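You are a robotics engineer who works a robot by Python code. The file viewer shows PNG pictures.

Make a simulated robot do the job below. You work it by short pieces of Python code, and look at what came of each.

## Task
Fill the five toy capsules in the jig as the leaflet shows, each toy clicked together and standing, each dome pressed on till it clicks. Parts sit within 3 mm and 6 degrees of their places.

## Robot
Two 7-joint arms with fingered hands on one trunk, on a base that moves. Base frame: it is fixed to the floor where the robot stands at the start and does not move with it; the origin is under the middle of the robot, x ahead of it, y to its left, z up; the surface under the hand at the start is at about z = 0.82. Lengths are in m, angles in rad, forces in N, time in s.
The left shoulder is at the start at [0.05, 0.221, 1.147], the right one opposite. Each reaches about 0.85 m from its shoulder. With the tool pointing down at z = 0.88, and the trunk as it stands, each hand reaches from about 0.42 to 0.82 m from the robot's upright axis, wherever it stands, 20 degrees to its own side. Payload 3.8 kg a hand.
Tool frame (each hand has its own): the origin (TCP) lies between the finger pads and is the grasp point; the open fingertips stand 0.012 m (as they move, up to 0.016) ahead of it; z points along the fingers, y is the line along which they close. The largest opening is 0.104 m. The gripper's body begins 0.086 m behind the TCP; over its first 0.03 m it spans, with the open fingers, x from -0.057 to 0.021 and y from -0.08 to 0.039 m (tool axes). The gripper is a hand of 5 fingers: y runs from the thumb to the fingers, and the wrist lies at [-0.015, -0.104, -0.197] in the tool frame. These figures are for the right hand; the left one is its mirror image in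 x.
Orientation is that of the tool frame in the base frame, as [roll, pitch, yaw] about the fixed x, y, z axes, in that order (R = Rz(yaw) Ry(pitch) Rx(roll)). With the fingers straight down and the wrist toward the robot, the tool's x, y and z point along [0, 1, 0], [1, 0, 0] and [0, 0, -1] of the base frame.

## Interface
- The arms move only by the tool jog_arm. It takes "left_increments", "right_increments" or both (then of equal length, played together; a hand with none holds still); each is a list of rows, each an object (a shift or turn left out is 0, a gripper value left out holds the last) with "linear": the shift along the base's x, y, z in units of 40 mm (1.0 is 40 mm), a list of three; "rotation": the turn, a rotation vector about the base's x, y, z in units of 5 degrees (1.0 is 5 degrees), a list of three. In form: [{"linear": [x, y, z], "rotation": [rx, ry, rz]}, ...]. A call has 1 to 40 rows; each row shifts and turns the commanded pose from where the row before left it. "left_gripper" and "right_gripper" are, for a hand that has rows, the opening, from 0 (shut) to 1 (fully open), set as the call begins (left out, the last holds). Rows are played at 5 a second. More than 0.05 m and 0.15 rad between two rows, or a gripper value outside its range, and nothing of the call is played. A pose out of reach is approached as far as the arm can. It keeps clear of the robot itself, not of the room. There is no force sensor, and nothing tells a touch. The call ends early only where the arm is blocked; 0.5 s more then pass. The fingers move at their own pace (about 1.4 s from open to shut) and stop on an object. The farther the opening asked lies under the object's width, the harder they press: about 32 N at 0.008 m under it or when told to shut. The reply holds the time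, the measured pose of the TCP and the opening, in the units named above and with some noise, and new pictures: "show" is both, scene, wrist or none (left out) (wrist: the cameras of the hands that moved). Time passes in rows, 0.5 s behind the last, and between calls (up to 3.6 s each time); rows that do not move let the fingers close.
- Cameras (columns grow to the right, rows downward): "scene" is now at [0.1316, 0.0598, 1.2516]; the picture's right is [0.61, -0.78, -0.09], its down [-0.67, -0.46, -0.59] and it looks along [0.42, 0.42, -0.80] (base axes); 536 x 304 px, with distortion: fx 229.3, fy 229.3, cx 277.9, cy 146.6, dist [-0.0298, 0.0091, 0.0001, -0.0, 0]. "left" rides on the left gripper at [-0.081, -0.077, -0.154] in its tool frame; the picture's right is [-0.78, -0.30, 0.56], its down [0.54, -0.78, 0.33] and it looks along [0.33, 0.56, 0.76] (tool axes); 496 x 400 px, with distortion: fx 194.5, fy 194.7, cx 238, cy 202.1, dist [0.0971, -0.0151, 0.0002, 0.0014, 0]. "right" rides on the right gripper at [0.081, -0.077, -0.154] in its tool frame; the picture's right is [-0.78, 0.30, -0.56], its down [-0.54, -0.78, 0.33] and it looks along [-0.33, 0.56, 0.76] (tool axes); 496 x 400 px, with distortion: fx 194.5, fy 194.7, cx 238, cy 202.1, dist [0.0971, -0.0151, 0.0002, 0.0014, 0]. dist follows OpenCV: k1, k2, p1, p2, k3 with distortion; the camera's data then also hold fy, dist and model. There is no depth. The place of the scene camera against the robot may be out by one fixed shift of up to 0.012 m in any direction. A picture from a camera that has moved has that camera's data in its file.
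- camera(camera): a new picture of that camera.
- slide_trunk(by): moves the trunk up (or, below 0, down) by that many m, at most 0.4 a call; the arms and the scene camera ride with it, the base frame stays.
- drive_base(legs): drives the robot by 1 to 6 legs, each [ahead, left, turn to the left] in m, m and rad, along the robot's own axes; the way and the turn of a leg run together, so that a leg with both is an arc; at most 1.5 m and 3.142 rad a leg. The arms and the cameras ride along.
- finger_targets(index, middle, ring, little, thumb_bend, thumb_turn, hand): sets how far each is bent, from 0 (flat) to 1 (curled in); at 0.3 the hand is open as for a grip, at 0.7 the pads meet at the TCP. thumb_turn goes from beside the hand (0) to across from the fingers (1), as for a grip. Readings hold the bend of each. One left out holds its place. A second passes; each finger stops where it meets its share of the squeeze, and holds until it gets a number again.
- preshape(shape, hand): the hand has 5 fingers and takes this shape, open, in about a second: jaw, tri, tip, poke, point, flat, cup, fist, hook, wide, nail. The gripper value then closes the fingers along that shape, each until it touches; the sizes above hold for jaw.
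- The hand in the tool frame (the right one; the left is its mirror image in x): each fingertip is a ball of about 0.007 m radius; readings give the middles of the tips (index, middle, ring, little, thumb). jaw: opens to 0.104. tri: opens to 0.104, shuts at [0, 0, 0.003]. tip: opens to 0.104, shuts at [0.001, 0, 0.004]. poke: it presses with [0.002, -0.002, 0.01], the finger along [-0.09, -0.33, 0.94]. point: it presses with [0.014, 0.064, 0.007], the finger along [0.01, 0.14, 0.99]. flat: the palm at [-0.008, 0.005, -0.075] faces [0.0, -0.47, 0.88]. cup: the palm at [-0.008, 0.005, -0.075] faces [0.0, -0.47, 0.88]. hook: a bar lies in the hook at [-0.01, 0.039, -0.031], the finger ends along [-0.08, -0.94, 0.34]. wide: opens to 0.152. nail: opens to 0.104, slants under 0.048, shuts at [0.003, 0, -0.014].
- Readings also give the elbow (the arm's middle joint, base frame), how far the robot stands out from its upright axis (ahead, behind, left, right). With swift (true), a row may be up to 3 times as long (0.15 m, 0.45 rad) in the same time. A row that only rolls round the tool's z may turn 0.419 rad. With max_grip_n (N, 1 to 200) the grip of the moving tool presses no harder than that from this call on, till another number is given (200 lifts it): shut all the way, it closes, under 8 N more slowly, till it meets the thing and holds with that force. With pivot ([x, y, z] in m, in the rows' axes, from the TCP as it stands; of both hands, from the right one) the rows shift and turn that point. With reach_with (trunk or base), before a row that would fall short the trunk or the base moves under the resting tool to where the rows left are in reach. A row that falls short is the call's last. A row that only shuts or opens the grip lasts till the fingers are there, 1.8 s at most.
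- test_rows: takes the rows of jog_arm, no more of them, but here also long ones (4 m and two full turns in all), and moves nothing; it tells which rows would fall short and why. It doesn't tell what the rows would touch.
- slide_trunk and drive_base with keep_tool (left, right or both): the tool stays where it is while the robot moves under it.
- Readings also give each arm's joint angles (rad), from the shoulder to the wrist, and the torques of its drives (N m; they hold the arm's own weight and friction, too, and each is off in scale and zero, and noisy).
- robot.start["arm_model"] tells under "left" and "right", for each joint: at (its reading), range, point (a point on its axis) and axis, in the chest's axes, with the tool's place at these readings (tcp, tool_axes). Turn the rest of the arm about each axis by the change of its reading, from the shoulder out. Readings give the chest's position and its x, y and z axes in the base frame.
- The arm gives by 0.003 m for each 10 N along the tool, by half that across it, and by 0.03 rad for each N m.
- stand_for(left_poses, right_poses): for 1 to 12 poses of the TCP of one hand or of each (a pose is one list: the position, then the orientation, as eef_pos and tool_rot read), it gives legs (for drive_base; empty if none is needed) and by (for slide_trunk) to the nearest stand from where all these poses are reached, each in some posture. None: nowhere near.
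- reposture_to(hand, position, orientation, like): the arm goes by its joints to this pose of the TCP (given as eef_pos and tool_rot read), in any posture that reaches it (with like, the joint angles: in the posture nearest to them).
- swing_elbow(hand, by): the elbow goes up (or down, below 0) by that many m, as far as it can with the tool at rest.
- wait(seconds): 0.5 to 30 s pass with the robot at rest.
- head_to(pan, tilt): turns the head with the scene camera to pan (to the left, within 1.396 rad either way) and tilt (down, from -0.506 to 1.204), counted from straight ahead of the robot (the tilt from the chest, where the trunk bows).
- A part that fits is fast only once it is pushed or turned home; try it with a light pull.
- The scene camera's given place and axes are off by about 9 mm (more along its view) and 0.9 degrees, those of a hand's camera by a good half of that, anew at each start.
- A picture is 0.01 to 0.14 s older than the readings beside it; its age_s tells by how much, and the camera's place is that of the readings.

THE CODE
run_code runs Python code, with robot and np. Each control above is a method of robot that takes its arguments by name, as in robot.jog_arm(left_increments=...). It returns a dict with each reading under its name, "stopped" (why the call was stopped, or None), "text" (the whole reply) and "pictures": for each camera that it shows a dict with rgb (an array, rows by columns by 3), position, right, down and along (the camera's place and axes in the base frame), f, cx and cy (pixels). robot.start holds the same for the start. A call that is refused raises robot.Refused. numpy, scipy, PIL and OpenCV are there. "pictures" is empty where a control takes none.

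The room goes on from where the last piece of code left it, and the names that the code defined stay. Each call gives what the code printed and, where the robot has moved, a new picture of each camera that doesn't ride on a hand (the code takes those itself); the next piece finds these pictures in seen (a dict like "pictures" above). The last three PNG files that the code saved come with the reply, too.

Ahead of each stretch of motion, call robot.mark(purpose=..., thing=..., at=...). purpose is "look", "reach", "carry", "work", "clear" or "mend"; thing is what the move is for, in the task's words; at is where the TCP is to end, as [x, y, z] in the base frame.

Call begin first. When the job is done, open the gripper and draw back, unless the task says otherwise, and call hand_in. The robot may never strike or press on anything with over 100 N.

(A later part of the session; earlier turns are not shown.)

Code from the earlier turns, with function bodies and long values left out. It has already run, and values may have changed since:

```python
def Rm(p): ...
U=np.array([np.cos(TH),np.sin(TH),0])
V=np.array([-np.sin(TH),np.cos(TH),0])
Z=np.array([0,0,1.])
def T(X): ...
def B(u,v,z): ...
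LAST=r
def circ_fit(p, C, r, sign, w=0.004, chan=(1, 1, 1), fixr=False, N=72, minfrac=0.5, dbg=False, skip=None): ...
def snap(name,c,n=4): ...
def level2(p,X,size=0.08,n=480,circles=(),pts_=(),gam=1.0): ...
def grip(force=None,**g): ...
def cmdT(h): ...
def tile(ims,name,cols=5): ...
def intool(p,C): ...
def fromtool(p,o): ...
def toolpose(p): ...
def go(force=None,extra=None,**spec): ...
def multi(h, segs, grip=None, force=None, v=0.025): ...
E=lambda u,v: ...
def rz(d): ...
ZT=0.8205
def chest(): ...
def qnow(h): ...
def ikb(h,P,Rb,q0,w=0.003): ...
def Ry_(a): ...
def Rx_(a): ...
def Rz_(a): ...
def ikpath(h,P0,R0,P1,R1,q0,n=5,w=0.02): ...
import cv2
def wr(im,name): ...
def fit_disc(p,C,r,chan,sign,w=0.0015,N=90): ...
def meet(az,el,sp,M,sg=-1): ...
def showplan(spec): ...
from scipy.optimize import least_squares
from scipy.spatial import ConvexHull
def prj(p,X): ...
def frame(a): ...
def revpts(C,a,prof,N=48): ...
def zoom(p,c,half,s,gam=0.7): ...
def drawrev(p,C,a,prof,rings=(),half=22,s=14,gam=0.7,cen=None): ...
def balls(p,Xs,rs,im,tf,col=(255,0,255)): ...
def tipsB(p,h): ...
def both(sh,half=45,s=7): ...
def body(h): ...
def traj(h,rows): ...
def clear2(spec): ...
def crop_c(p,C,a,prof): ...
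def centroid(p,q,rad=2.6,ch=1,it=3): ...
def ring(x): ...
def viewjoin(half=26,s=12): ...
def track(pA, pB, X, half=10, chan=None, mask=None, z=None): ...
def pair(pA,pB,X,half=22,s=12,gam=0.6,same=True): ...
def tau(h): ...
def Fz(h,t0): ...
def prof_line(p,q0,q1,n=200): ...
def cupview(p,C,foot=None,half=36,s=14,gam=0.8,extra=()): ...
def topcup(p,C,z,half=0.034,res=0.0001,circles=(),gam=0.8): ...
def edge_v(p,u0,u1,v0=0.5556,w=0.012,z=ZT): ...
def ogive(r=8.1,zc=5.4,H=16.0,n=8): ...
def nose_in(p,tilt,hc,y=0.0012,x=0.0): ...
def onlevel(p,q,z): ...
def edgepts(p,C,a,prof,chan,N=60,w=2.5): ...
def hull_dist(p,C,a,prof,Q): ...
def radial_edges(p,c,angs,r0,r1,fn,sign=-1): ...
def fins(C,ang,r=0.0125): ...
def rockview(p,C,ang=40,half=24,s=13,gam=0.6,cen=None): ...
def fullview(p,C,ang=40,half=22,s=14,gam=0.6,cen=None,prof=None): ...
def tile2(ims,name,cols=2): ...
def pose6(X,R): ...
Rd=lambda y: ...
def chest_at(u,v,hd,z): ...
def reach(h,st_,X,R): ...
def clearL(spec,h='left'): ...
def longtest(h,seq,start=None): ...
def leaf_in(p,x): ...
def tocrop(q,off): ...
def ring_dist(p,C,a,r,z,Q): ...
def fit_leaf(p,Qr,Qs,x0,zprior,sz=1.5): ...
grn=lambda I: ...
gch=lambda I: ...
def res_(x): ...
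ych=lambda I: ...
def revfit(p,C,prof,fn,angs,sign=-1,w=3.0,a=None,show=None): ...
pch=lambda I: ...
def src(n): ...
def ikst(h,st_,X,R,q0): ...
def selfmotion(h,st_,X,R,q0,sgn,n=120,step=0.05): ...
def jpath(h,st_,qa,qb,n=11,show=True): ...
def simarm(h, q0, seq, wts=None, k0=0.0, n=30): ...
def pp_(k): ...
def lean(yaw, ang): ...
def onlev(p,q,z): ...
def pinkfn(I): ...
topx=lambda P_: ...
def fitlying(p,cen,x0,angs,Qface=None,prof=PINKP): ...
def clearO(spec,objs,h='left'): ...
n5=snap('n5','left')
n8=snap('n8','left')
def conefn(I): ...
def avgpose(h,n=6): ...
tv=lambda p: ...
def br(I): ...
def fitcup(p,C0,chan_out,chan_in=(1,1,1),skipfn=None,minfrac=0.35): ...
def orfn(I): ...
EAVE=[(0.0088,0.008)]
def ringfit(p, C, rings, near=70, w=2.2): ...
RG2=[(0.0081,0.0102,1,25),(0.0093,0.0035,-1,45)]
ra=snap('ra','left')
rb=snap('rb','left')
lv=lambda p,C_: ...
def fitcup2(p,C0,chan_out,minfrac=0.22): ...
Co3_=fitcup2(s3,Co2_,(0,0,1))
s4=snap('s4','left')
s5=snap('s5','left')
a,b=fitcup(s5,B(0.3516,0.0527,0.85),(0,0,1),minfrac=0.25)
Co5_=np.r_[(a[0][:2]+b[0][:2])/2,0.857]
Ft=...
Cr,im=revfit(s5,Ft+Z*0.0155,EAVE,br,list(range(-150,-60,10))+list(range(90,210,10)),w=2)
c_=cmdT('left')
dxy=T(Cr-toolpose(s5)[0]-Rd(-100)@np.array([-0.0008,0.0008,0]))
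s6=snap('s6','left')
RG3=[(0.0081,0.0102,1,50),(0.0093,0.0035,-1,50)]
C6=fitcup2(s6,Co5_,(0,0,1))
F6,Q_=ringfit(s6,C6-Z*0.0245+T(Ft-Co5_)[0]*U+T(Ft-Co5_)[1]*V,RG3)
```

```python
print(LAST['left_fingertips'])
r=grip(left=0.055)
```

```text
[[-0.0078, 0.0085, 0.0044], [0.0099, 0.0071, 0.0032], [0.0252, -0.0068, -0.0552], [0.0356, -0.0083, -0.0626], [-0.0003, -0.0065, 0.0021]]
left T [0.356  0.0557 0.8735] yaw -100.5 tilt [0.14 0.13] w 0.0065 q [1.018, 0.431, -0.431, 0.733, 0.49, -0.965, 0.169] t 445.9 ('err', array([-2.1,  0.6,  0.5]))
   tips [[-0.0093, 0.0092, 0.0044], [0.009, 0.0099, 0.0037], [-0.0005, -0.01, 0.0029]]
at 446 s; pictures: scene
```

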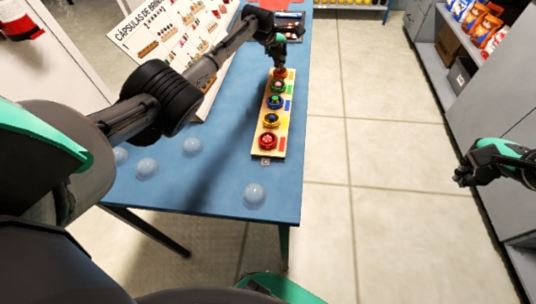

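```python
c_=cmdT('left'); dxy=T(Rd(-100)@np.array([-0.0012,0.0003,0])); t0=tau('left')
r=go(left=dict(wps=[tuple(c_+dxy+[0,0,-0.003]),(c_[0]+dxy[0],c_[1]+dxy[1],0.8652)],v=0.002,blend=0.002))
s7=snap('s7','left'); print(Fz('left',t0),LAST['left_fingertips'])
C7=fitcup2(s7,C6,(0,0,1)); F7,Q_=ringfit(s7,C7+F6-C6,RG3); print(intool(s7,F7),T(F7-C7)*1000)
tile([cv2.resize(cupview(s7,C7,extra=[(F7,0.009)]),(560,560)),tv(s7),tv(rb)],'a.png',3)
```

```text
left T [0.3563 0.0553 0.8678] yaw -100.6 tilt [0.23 0.19] w 0.0069 q [1.018, 0.422, -0.431, 0.714, 0.489, -0.948, 0.166] t 447.3 ('err', array([-0.6,  0.2,  2.6]))
1.2 [[-0.0097, 0.0093, 0.0033], [0.009, 0.0099, 0.0037], [0.0252, -0.0068, -0.0552], [0.037, -0.0082, -0.062], [-0.0005, -0.01, 0.0029]]
shoulder [0.3506 0.0537 0.85  ] [0.0003 0.4722] tool [-0.0054  0.0027  0.0177]
lip [0.3512 0.0532 0.857 ] [0.0002 0.4722] tool [-0.0047  0.0031  0.0107]
s7 [0.3562 0.0543 0.8325] [0.45, -0.37] 0.44
[-0.      0.0011  0.0353] [  5.3414   0.9006 -24.5   ]
at 447 s; pictures: scene, a.png
```

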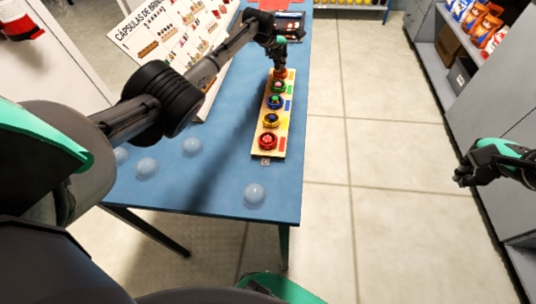

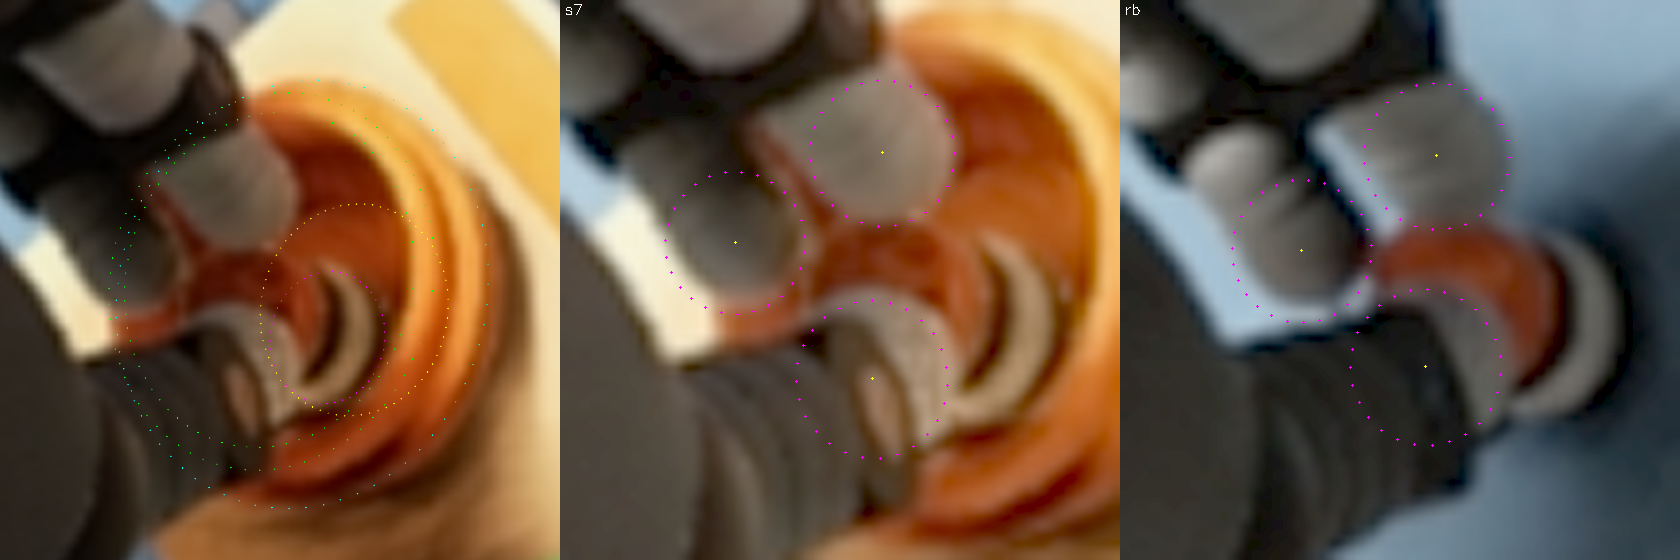

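```python
c_=cmdT('left')
r=multi('left',[([tuple(c_+[-0.0003,0,-0.0015])],None,1),([tuple(c_+[-0.0045,-0.0006,-0.0017])],None,4)])
s8=snap('s8','left'); print(Fz('left',t0),LAST['left_fingertips'])
C8=fitcup2(s8,C7,(0,0,1)); F8,Q_=ringfit(s8,fromtool(s8,intool(s7,F7))*[1,1,0]+Z*0.8325,RG3); print(intool(s8,F8),T(F8-C8)*1000)
print('label',track(s7,s8,B(0.305,0.075,0.838),half=12))
tile([cv2.resize(cupview(s8,C8,extra=[(F8,0.009)]),(560,560)),tv(s7),tv(s8)],'a.png',3)
```

```text
left T [0.3532 0.0547 0.8665] yaw -100.5 tilt [0.24 0.08] w 0.0063 q [1.026, 0.412, -0.435, 0.695, 0.482, -0.941, 0.168] t 448.6 ('err', array([0.8, 0.2, 3. ]))
4.0 [[-0.0097, 0.0093, 0.0033], [0.009, 0.0099, 0.0037], [0.0252, -0.0068, -0.0552], [0.037, -0.0082, -0.062], [0.0011, -0.0112, 0.0027]]
shoulder [0.3493 0.0539 0.85  ] [0.0003 0.5139] tool [-0.0036  0.0014  0.0162]
lip [0.35   0.0535 0.857 ] [0.0002 0.375 ] tool [-0.0028  0.0016  0.0092]
s8 [0.3541 0.0535 0.8325] [0.44, -0.45] 0.47
[0.0011 0.0009 0.0337] [  4.4324  -0.183  -24.5   ]
label (array([-0.63,  0.47]), np.float64(0.02))
at 449 s; pictures: scene, a.png
```

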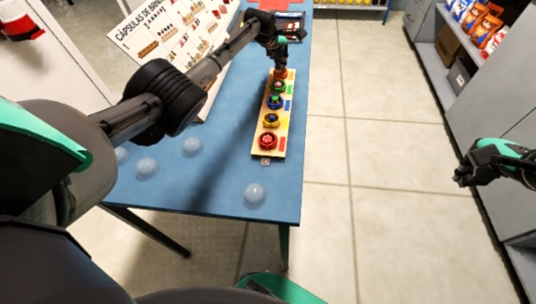

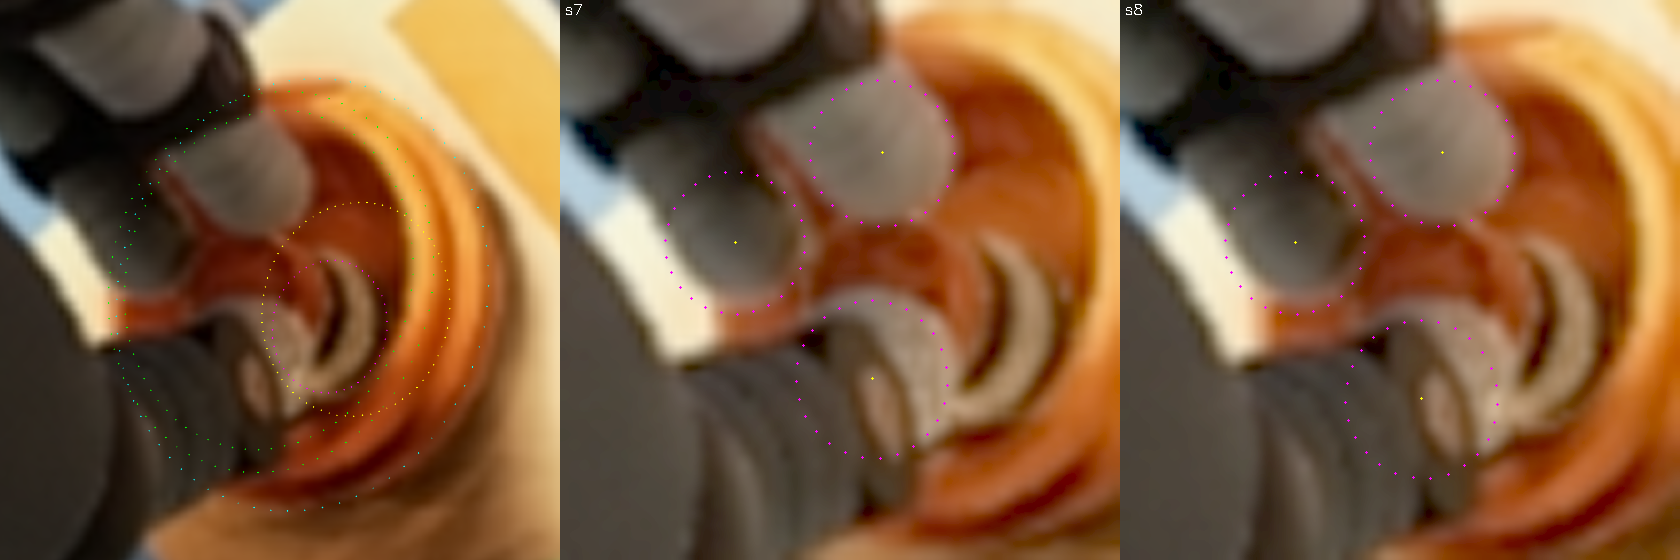

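```python
c_=cmdT('left')
r=multi('left',[([tuple(c_+[-0.0045,0.0002,0.0003])],None,4)])
s9=snap('s9','left'); print(Fz('left',t0),LAST['left_fingertips'])
C9=fitcup2(s9,C8,(0,0,1)); F9,Q_=ringfit(s9,fromtool(s9,intool(s8,F8))*[1,1,0]+Z*0.8325,RG3); print(intool(s9,F9),T(F9-C9)*1000)
print('label',track(s8,s9,B(0.305,0.075,0.838),half=12))
tile([cv2.resize(cupview(s9,C9,extra=[(F9,0.009)]),(560,560)),tv(s8),tv(s9)],'a.png',3)
```

```text
left T [0.3465 0.0542 0.8658] yaw -100.6 tilt [0.18 0.03] w 0.0058 q [1.035, 0.4, -0.438, 0.682, 0.475, -0.935, 0.173] t 450.1 ('err', array([-1.4, -0.5,  2. ]))
2.9 [[-0.0097, 0.0093, 0.0033], [0.0074, 0.0112, 0.0046], [0.0252, -0.0068, -0.0552], [0.037, -0.0082, -0.062], [-0.0013, -0.0103, 0.0036]]
shoulder [0.3483 0.0526 0.85  ] [0.0003 0.4583] tool [0.0023 0.0012 0.0158]
lip [0.3491 0.0552 0.857 ] [0.0003 0.4306] tool [ 0.0027 -0.0015  0.0088]
s9 [0.3467 0.0524 0.8325] [0.7, -0.76] 0.87
[0.0007 0.0016 0.0333] [ -2.0152  -1.4317 -24.5   ]
label (array([-1.23,  0.11]), np.float64(0.02))
at 451 s; pictures: scene, a.png
```

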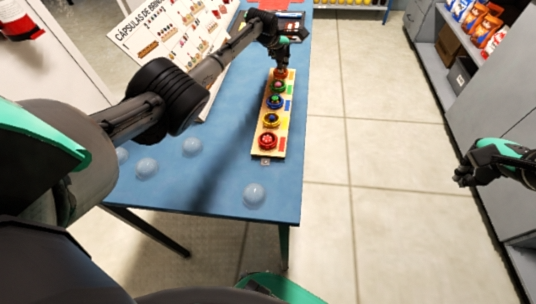

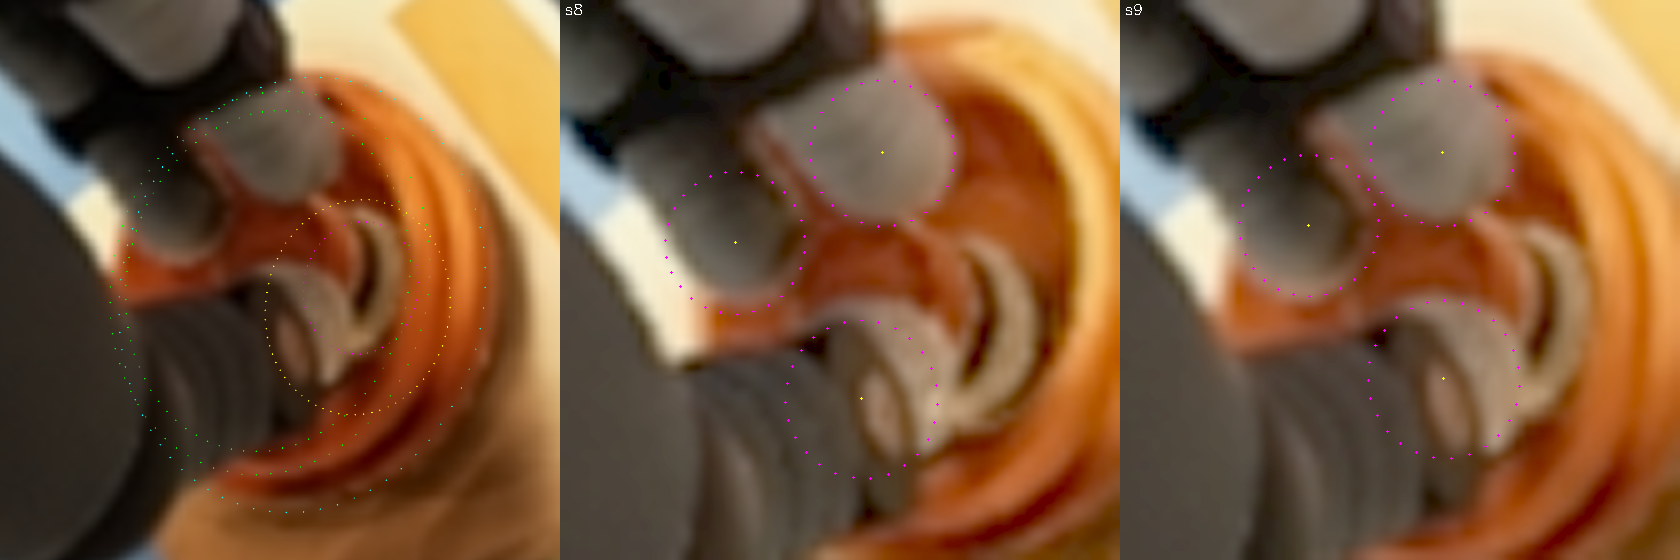

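```python
c_=cmdT('left')
r=multi('left',[([tuple(c_+[0.0022,0.0003,0.0])],None,2),([tuple(c_+[0.0022,0.0003,0.006])],None,3),([tuple(c_+[0.004,0.001,0.016])],None,1),([tuple(c_+[0.016,0.004,0.038])],None,2)])
sa=snap('sa','left')
a,b=fitcup(sa,C9,(0,0,1),minfrac=0.25); Ca_=np.r_[(a[0][:2]+b[0][:2])/2,0.857]
Ft=np.r_[Ca_[:2],0.8325]
for i in range(2): Ft,Q_=ringfit(sa,Ft,[(0.0081,0.0102,1,70),(0.0093,0.0035,-1,60)])
Cr,im=revfit(sa,Ft+Z*0.0155,EAVE,br,list(range(-150,-60,10))+list(range(90,210,10)),w=2)
print('foot - cup',T(Ft-Ca_)[:2]*1000,'roof - cup',T(Cr-Ca_)[:2]*1000)
tile([level2(sa,Ft+Z*0.014,size=0.07,n=900,gam=0.8,circles=[(Ft+Z*0.0146,0.0076),(Ft,0.009),(Ft+Z*0.0235,0.009,(0,255,0)),(Ca_,0.0212,(0,255,255)),(Ca_-Z*0.0245,0.0145,(255,255,0))],pts_=list(np.concatenate(Q_)[::3])),cv2.resize(im,(900,900))],'a.png',2)
```

```text
left T [0.3629 0.0575 0.9023] yaw -100.6 tilt [0.16 0.15] w 0.0066 q [1.002, 0.473, -0.41, 0.85, 0.497, -1.056, 0.183] t 452.9 ('err', array([-1. , -1.1,  0.5]))
shoulder [0.3477 0.055  0.85  ] [0.0279 0.0004 0.4444] tool [-0.0146  0.0055  0.0523]
lip [0.349  0.0527 0.857 ] [0.0212 0.0002 0.8194] tool [-0.0129  0.0075  0.0453]
sa [0.3492 0.0534 0.8325] [-0.13, 0.23] 0.81
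sa [0.3493 0.0535 0.8325] [-0.22, 0.22] 0.72
revfit [0.3493 0.0527 0.848 ] tool [-0.0127  0.0074  0.0543] rms 0.94 dil [0.36]
foot - cup [ 0.9744 -0.315 ] roof - cup [ 0.9305 -1.0676]
at 453 s; pictures: scene, a.png
```

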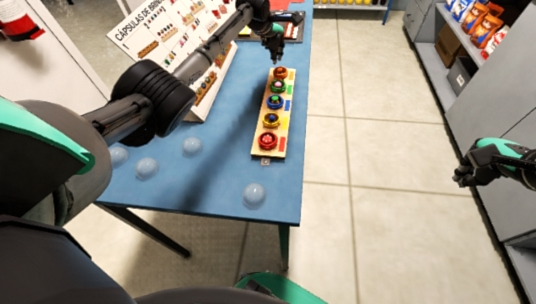

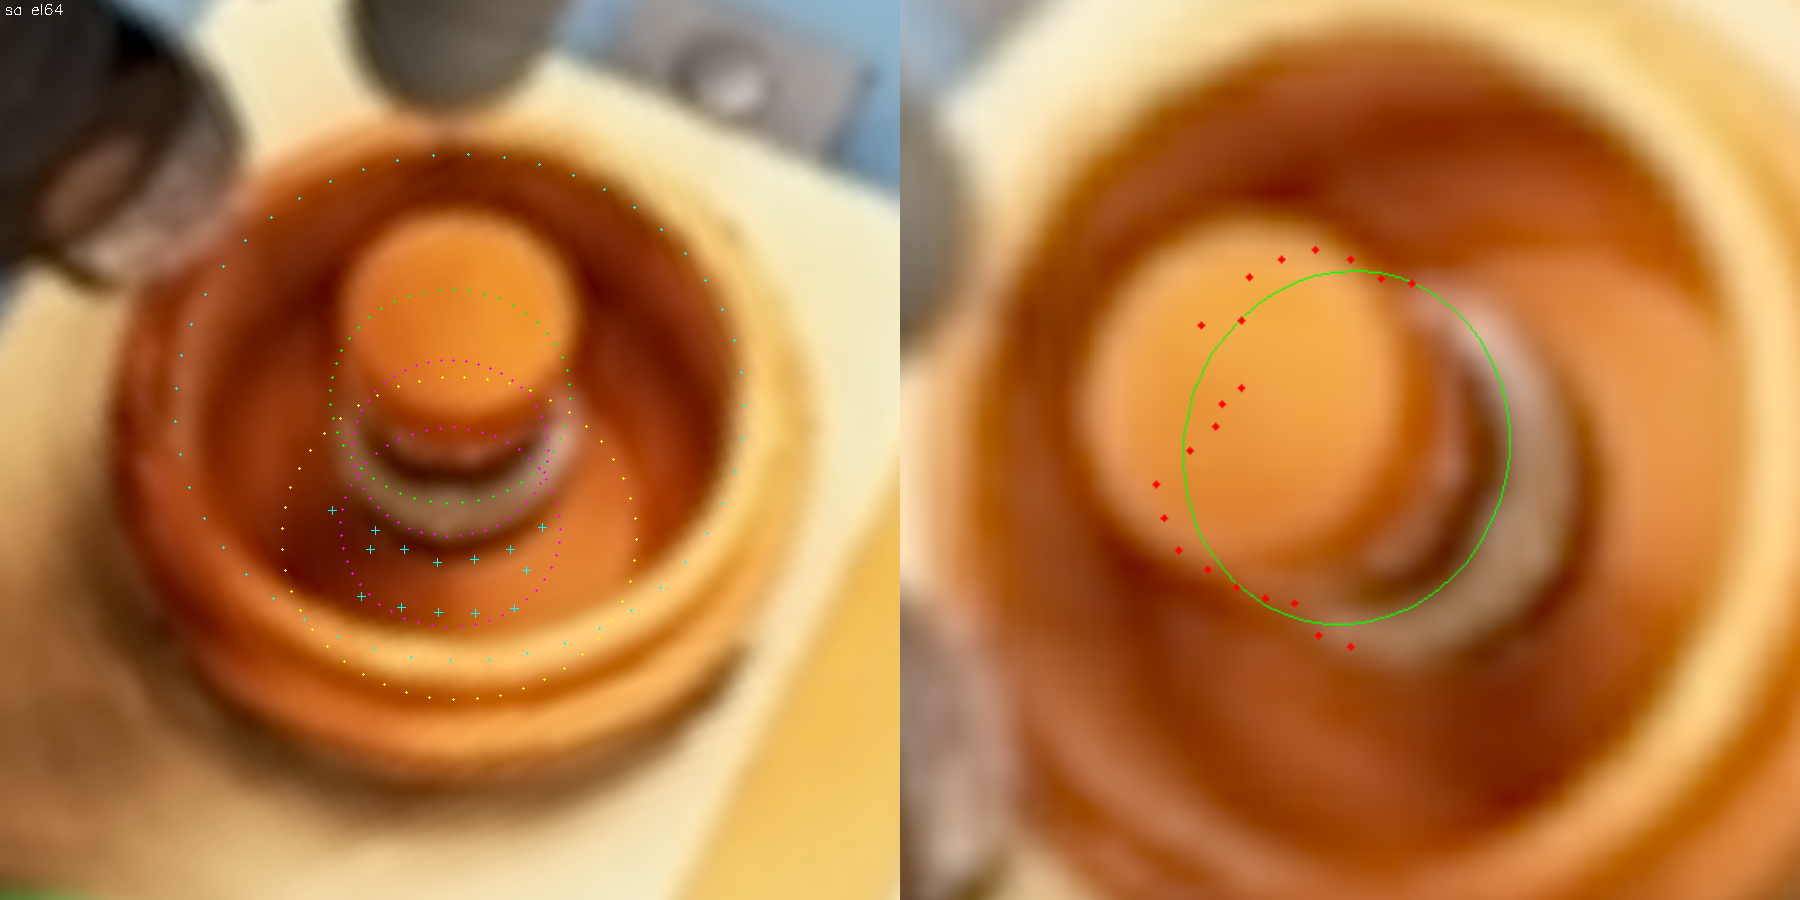

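```python
a,b=fitcup(sa,B(0.349,0.0527,0.85),(0,0,1),minfrac=0.25); Ca_=np.r_[(a[0][:2]+b[0][:2])/2,0.857]
Ft=np.r_[Ca_[:2],0.8325]+0.003*U-0.005*V
for i in range(2): Ft,Q_=ringfit(sa,Ft,[(0.0081,0.0102,1,70),(0.0093,0.0035,-1,60)])
Cr,im=revfit(sa,Ft+Z*0.0155,EAVE,br,list(range(0,360,10)),w=2)
print('foot - cup',T(Ft-Ca_)[:2]*1000,'roof - cup',T(Cr-Ca_)[:2]*1000)
tile([level2(sa,Ft+Z*0.014,size=0.07,n=900,gam=0.8,circles=[(Ft+Z*0.0146,0.0076),(Ft,0.009),(Ft+Z*0.0235,0.009,(0,255,0)),(Ca_,0.0212,(0,255,255)),(Ca_-Z*0.0245,0.0145,(255,255,0))],pts_=list(np.concatenate(Q_)[::3])),cv2.resize(im,(900,900))],'a.png',2)
print(LAST['left_fingertips'])
sb=snap('sb','left'); print('moving?',np.abs(sb['rgb']-sa['rgb'])[200:290,230:330].mean())
```

```text
shoulder [0.3479 0.0551 0.85  ] [0.0279 0.0004 0.4583] tool [-0.0145  0.0053  0.0523]
lip [0.349  0.0527 0.857 ] [0.0212 0.0002 0.8194] tool [-0.0129  0.0075  0.0453]
sa [0.3522 0.0475 0.8325] [0.3, -0.23] 0.33
sa [0.3522 0.0475 0.8325] [0.29, -0.22] 0.33
revfit [0.3521 0.047  0.848 ] tool [-0.0088  0.0125  0.0543] rms 0.23 dil [-0.18]
foot - cup [ 3.7715 -6.3519] roof - cup [ 3.6487 -6.8938]
[[-0.0097, 0.0093, 0.0033], [0.009, 0.0089, 0.004], [0.0252, -0.0068, -0.0552], [0.037, -0.0082, -0.062], [0.0003, -0.0112, 0.0023]]
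moving? 0.528962962962963
at 453 s; pictures: a.png
```

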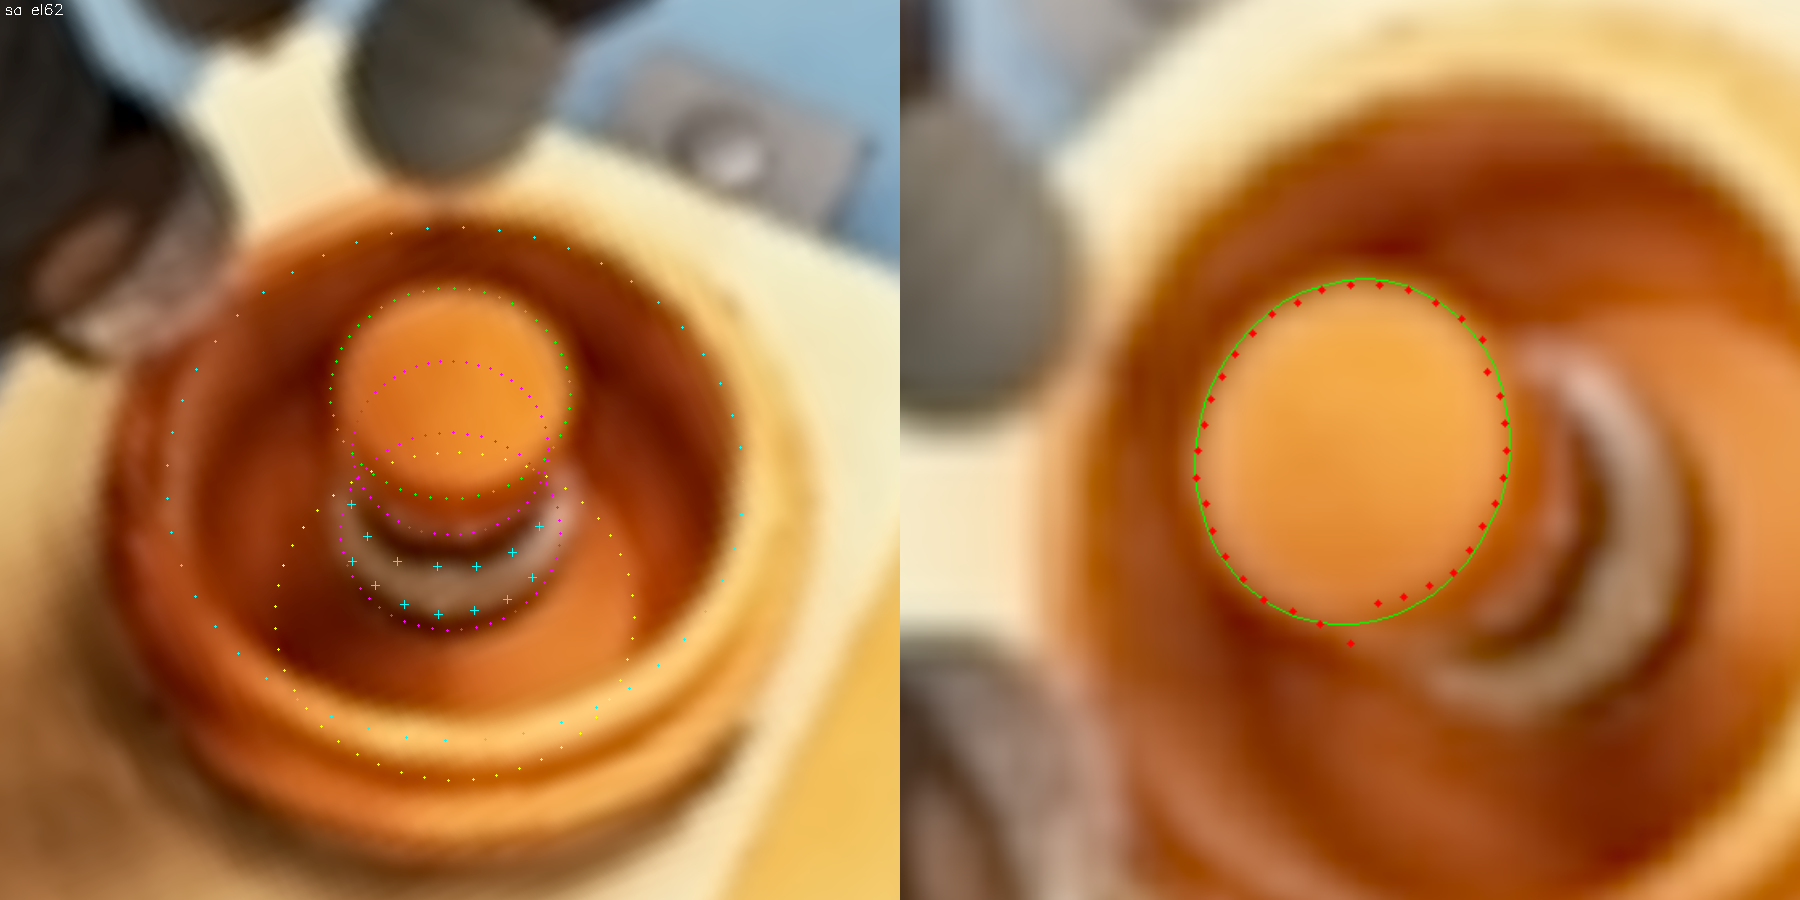

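```python
Ca_=b[0].copy(); Toy=(Ft+Cr)/2; Toy[2]=0.8325
dirn=(Toy-Ca_)*[1,1,0]; off=np.linalg.norm(dirn); dirn/=off; print(off,T(dirn))
Rm_=Rd(-100); mid=np.array([0.0085,0.0225,0.004])
fing=Toy+dirn*0.0135; fing[2]=0.8645
tcp=fing-Rm_@mid
e_=np.array([-0.0008,-0.0003,0.0006])
tg=T(tcp)-e_; print(tg,cmdT('left'))
robot.mark(purpose='mend',thing='lighthouse toy',at=list(tcp))
r=go(left=dict(wps=[(tg[0],tg[1],0.885),tuple(tg)],v=0.006,grip=0.30,blend=0.01))
sc=snap('sc','left'); t0=tau('left'); print(LAST['left_fingertips'])
def measure_lh(p,C0,F0):
    b=circ_fit(p,np.r_[C0[:2],0.857],0.0212,1,w=0.003,minfrac=0.25,fixr=True); C_=b[0]
    F_=np.r_[(C_+F0-C0)[:2],0.8325]
    for i in range(2): F_,Q_=ringfit(p,F_,[(0.0081,0.0102,1,65),(0.0093,0.0035,-1,55)])
    print('cup',T(C_),np.round(b[2:],4),'foot - cup',T(F_-C_)[:2]*1000,'toy in tool',intool(p,F_))
    t_,R_t=toolpose(p); mf=t_+R_t@np.array(p['r']['left_fingertips'][1]); print('middle finger - toy',T(mf-F_)*1000)
    im=level2(p,C_-Z*0.005,size=0.07,n=900,gam=0.8,circles=[(F_,0.009),(F_+Z*0.0235,0.009,(0,255,0)),(C_,0.0212,(0,255,255))],pts_=list(np.concatenate(Q_)[::3])+[mf])
    return C_,F_,im
Cc_,Fc_,im=measure_lh(sc,Ca_,Toy); wr(im,'a.png')
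```

```text
0.006247425432749147 [ 0.5057 -0.8627  0.    ]
[0.3553 0.0596 0.8679] [0.3639 0.0587 0.9018]
left T [0.3543 0.0594 0.8688] yaw -100.7 tilt [0.17 0.27] w 0.0323 q [0.991, 0.431, -0.422, 0.768, 0.478, -0.972, 0.183] t 454.8 ('err', array([-1. , -0.2,  0.9]))
[[-0.0092, 0.0224, 0.0037], [0.0094, 0.0232, 0.0039], [0.0252, -0.0068, -0.0552], [0.037, -0.0082, -0.062], [0.0001, -0.0244, 0.0024]]
sc [0.3535 0.0482 0.8325] [0.44, -0.43] 0.42
sc [0.3535 0.0482 0.8325] [0.44, -0.43] 0.42
cup [0.3505 0.0533 0.857 ] [0.0001 0.4583] foot - cup [ 2.9952 -5.1014] toy in tool [0.0012 0.0113 0.0362]
middle finger - toy [  5.7273 -13.3797  32.2607]
at 455 s; pictures: scene, a.png
```

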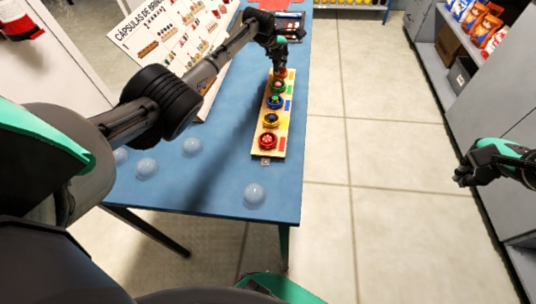

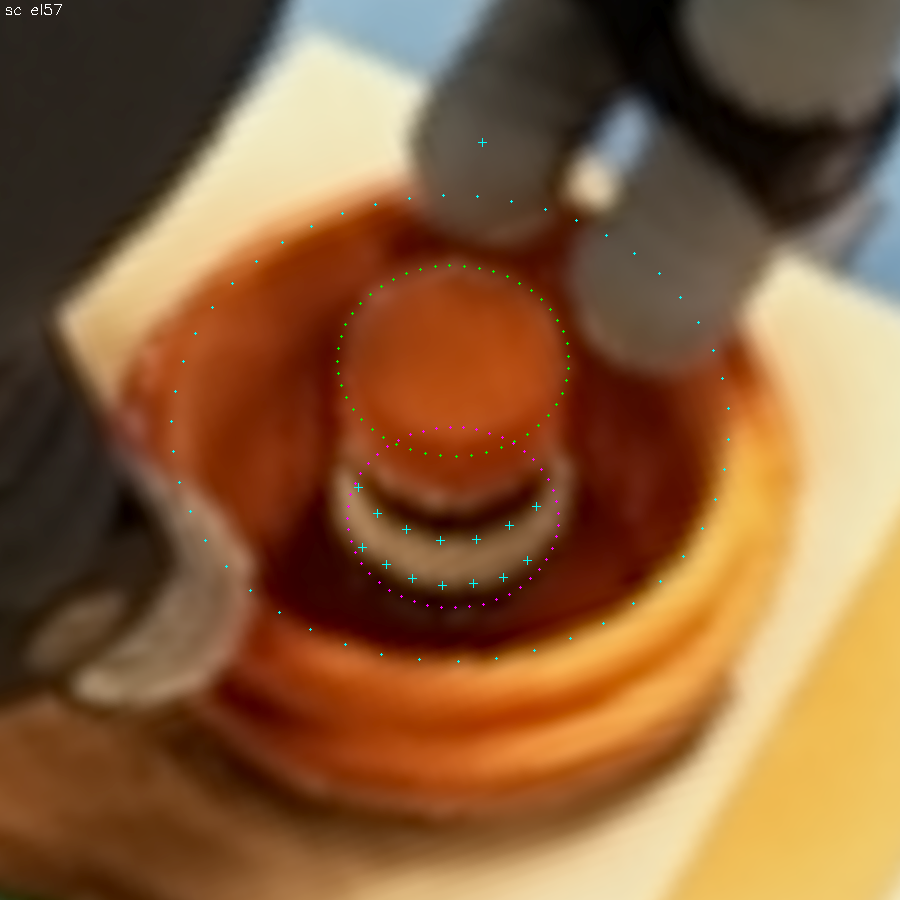

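```python
dv=np.array([-0.506,0.863,0]); lat=np.array([0.863,0.506,0]); c_=cmdT('left')
p1=c_+lat*0.0025+dv*0.002+[0,0,-0.001]
r=multi('left',[([tuple(p1)],None,2),([tuple(p1+dv*0.006)],None,6)])
sd=snap('sd','left'); print(Fz('left',t0))
Cd_,Fd_,im=measure_lh(sd,Cc_,Fc_+B(*(dv*0.003))); wr(im,'a.png')
```

```text
left T [0.3523 0.0684 0.8683] yaw -100.6 tilt [0.23 0.05] w 0.0323 q [0.946, 0.449, -0.419, 0.846, 0.469, -0.998, 0.216] t 456.7 ('err', array([-1.2,  0.7,  1.4]))
0.5
sd [0.3512 0.0542 0.8325] [0.48, -0.78] 0.71
sd [0.3512 0.0542 0.8325] [0.44, -0.8] 0.7
cup [0.3506 0.0543 0.857 ] [0.0003 0.4444] foot - cup [ 0.5322 -0.1087] toy in tool [0.0014 0.0142 0.0358]
middle finger - toy [  6.0699 -10.3271  31.8734]
at 457 s; pictures: scene, a.png
```

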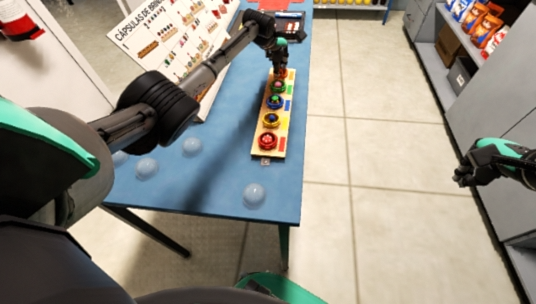

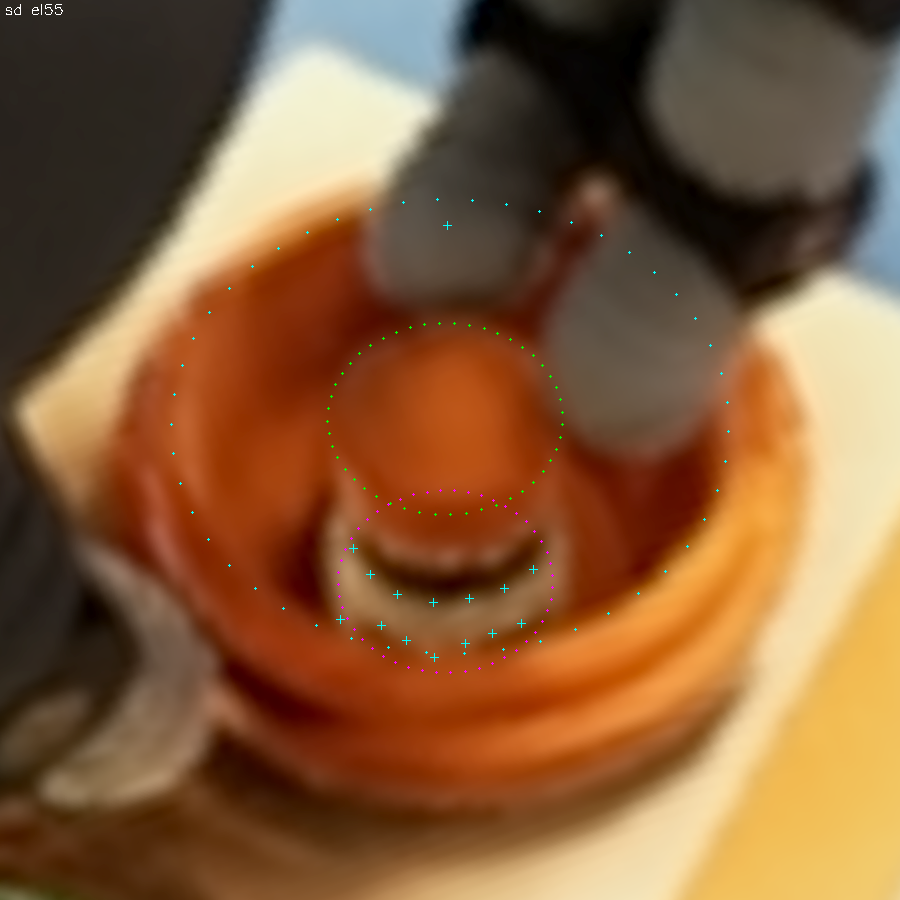

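```python
robot.mark(purpose='clear',thing='lighthouse toy',at=list(B(0.366,0.07,0.90)))
c_=cmdT('left')
r=multi('left',[([tuple(c_-dv*0.0015+[0,0,0.0007])],None,2),([tuple(c_-dv*0.003+[0,0,0.005])],None,2),([tuple(c_-dv*0.002+[0,0,0.016])],None,1),([tuple(c_+[0.012,0.0,0.034])],None,2)])
se=snap('se','left')
Ce_,Fe_,im=measure_lh(se,Cd_,Fd_)
Cr,im2=revfit(se,Fe_+Z*0.0155,EAVE,br,list(range(-150,-40,10))+list(range(90,210,10)),w=2); print('roof - cup',T(Cr-Ce_)[:2]*1000)
tile([im,cv2.resize(im2,(900,900))],'a.png',2)
```

```text
left T [0.364  0.0685 0.9008] yaw -100.5 tilt [0.11 0.12] w 0.0323 q [0.949, 0.494, -0.396, 0.937, 0.49, -1.086, 0.211] t 458.5 ('err', array([-1.4,  0.8, -0.1]))
se [0.3507 0.0544 0.8325] [0.39, -0.38] 0.43
se [0.3507 0.0545 0.8325] [0.42, -0.38] 0.43
cup [0.3502 0.0534 0.857 ] [0.0002 0.8194] foot - cup [0.4565 1.0218] toy in tool [-0.0107  0.0164  0.0683]
middle finger - toy [ 18.3633 -10.458   64.3948]
revfit [0.3508 0.0535 0.848 ] tool [-0.0104  0.0173  0.0528] rms 0.18 dil [-0.39]
roof - cup [0.5718 0.0961]
at 458 s; pictures: scene, a.png
```

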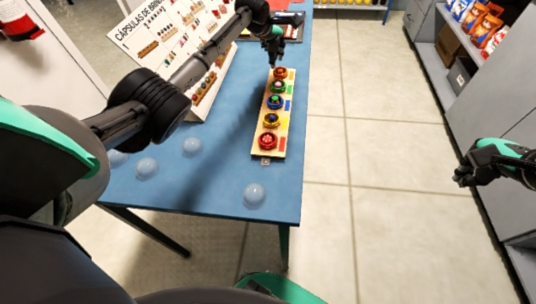

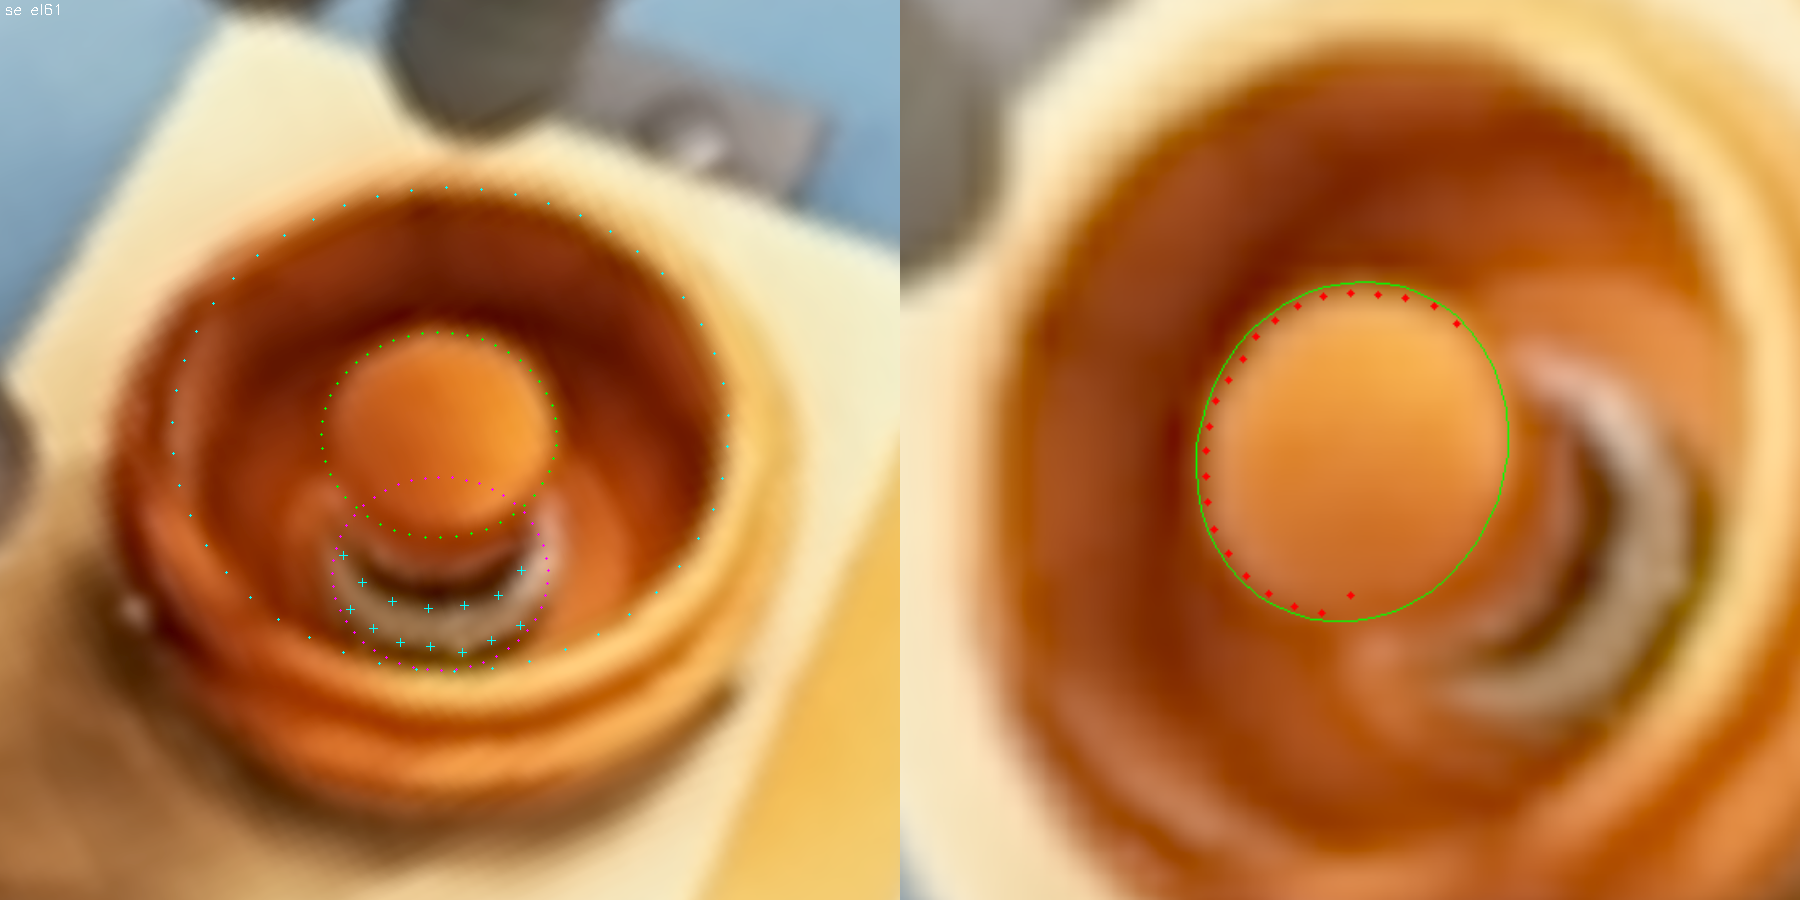

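```python
robot.mark(purpose='reach',thing='clear dome',at=list(B(0.556,0.384,0.839)))
spec=dict(left=dict(wps=[(0.43,0.27,0.905),(0.50,0.375,0.90),(0.556,0.385,0.878)],yaw=-112,v=0.034,blend=0.08,grip=0.72))
clearL(spec); r=go(**spec)
d1a=snap('d1a','left'); print(LAST['left_fingertips'])
DOME=[(0.0275,0),(0.0275,0.0097)]+[(0.0275*np.cos(t),0.0097+0.0225*np.sin(t)) for t in np.radians(np.arange(10,90,10))]
im=drawrev(d1a,B(0.556,0.385,ZT),Z,DOME,rings=[DOME[0]],half=45,s=12,gam=1.0); wr(im,'a.png')
```

```text
leaflet clearance mm [182, 180, 174, 166, 158, 149, 141, 131, 118, 103, 91, 80, 66, 53, 49]
left T [0.5546 0.3858 0.8786] yaw -112.9 tilt [-0.23 -0.07] w 0.0742 q [-0.798, 0.705, 0.73, 2.231, 0.983, -0.991, -0.024] t 461.7 ('err', array([-1.4,  0.8,  0.6]))
[[-0.0099, 0.0439, 0.0036], [0.0087, 0.0444, 0.0042], [0.0252, -0.0068, -0.0552], [0.037, -0.0082, -0.062], [-0.0002, -0.0458, 0.0029]]
at 462 s; pictures: scene, a.png
```

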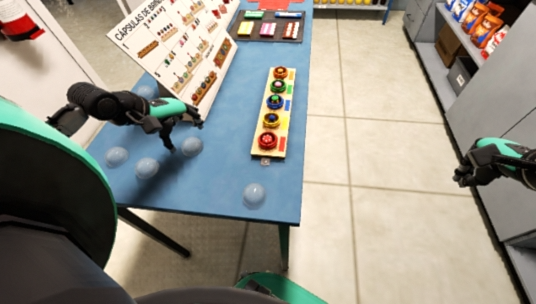

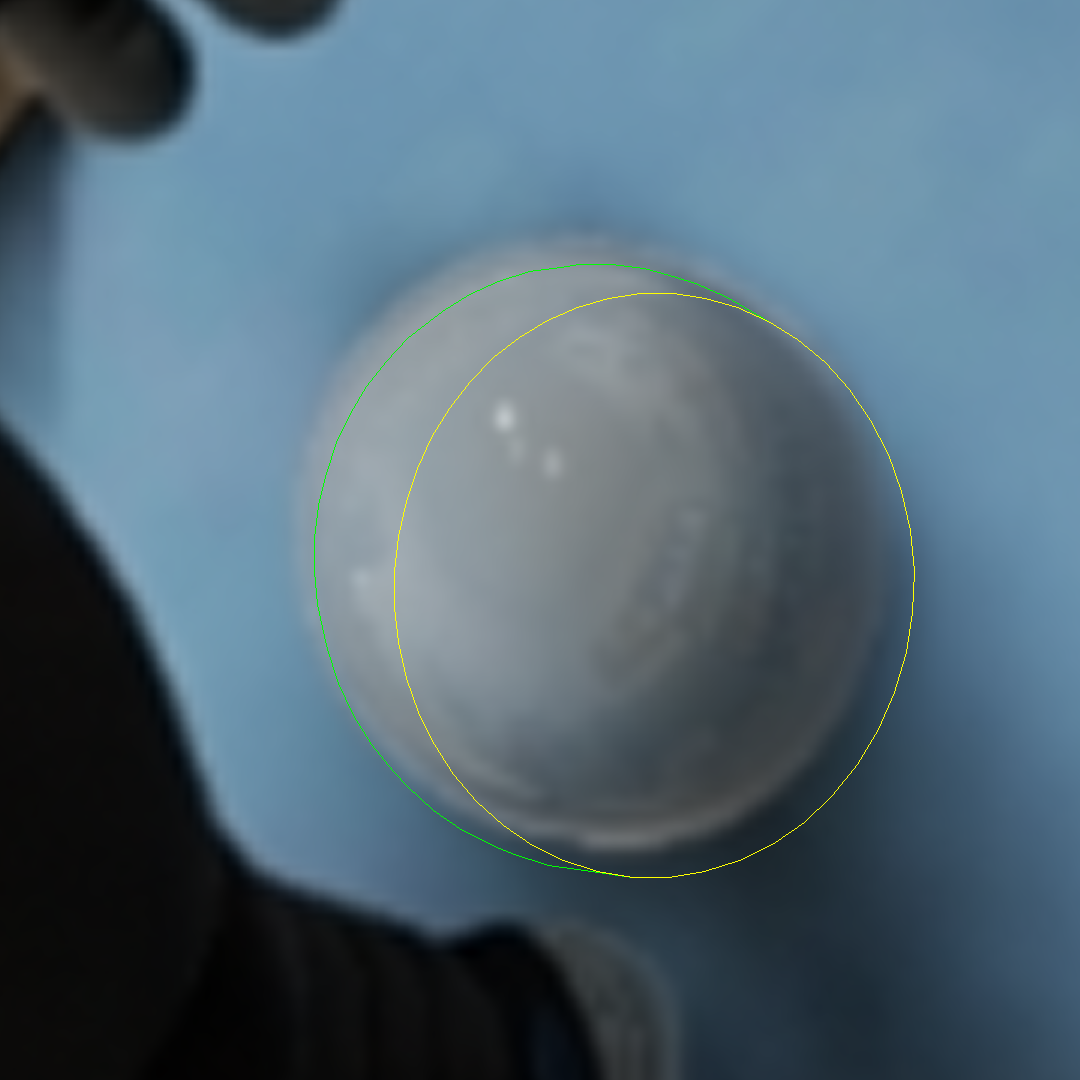

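```python
def grey(I): return (I[...,0]-I[...,2])/(I[...,0]+I[...,2]+30)*100
def domefit(p,C,angs,prof=None,w=3.0,dil=None,zfree=False,fn=grey,half=42,s=8):
    prof=prof or DOME
    for it in range(3):
        q=prj(p,revpts(C,Z,prof,72)); H_=ConvexHull(q); eq=H_.equations; c=q[H_.vertices].mean(0); Q=[]
        for an in angs:
            dv_=np.array([np.cos(np.radians(an)),np.sin(np.radians(an))]); den=eq[:,:2]@dv_
            r_=np.min(np.where(den>1e-6,-(eq[:,:2]@c+eq[:,2])/np.where(den>1e-6,den,1),1e9))
            Q.append(radial_edges(p,c,[an],r_-w,r_+w,fn,-1)[0])
        Q=np.array(Q)
        f=lambda x:hull_dist(p,C+B(x[0],x[1],0)/1000,Z,prof,Q)-(x[2] if dil is None else dil)
        s_=least_squares(lambda x:np.r_[f(x),x[2]*0.05],[0.,0.,0.],jac='3-point',loss='soft_l1',f_scale=0.3); C=C+B(s_.x[0],s_.x[1],0)/1000; w=max(w*0.7,1.6)
    print('dome',T(C),'tool',intool(p,C),'rms',s_.fun.std().round(2),'dil',s_.x[2].round(2))
    im=drawrev(p,C,Z,prof,rings=[prof[0]],half=half,s=s,gam=0.9,cen=c)
    for x in (Q-c+half)*s: cv2.circle(im,tuple(np.round(x).astype(int).tolist()),2,(255,0,0),-1)
    return C,im
D1,im1=domefit(d1a,B(0.557,0.382,ZT),list(range(0,360,8)))
_,im2=domefit(n5,B(0.753,0.43,ZT),list(range(-170,100,8)))
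_,im3=domefit(n8,B(0.753,0.43,ZT),list(range(0,360,8)))
tile([cv2.resize(x,(630,630)) for x in (im1,im2,im3)],'a.png',3)
```

```text
dome [0.5555 0.3816 0.8205] tool [0.0026 0.0034 0.0581] rms 0.3 dil 0.29
dome [0.7516 0.4444 0.8205] tool [-0.0361  0.0617 -0.0178] rms 0.48 dil -0.73
dome [0.7529 0.4341 0.8205] tool [-0.0401  0.0621  0.0477] rms 0.21 dil 0.47
at 462 s; pictures: a.png
```

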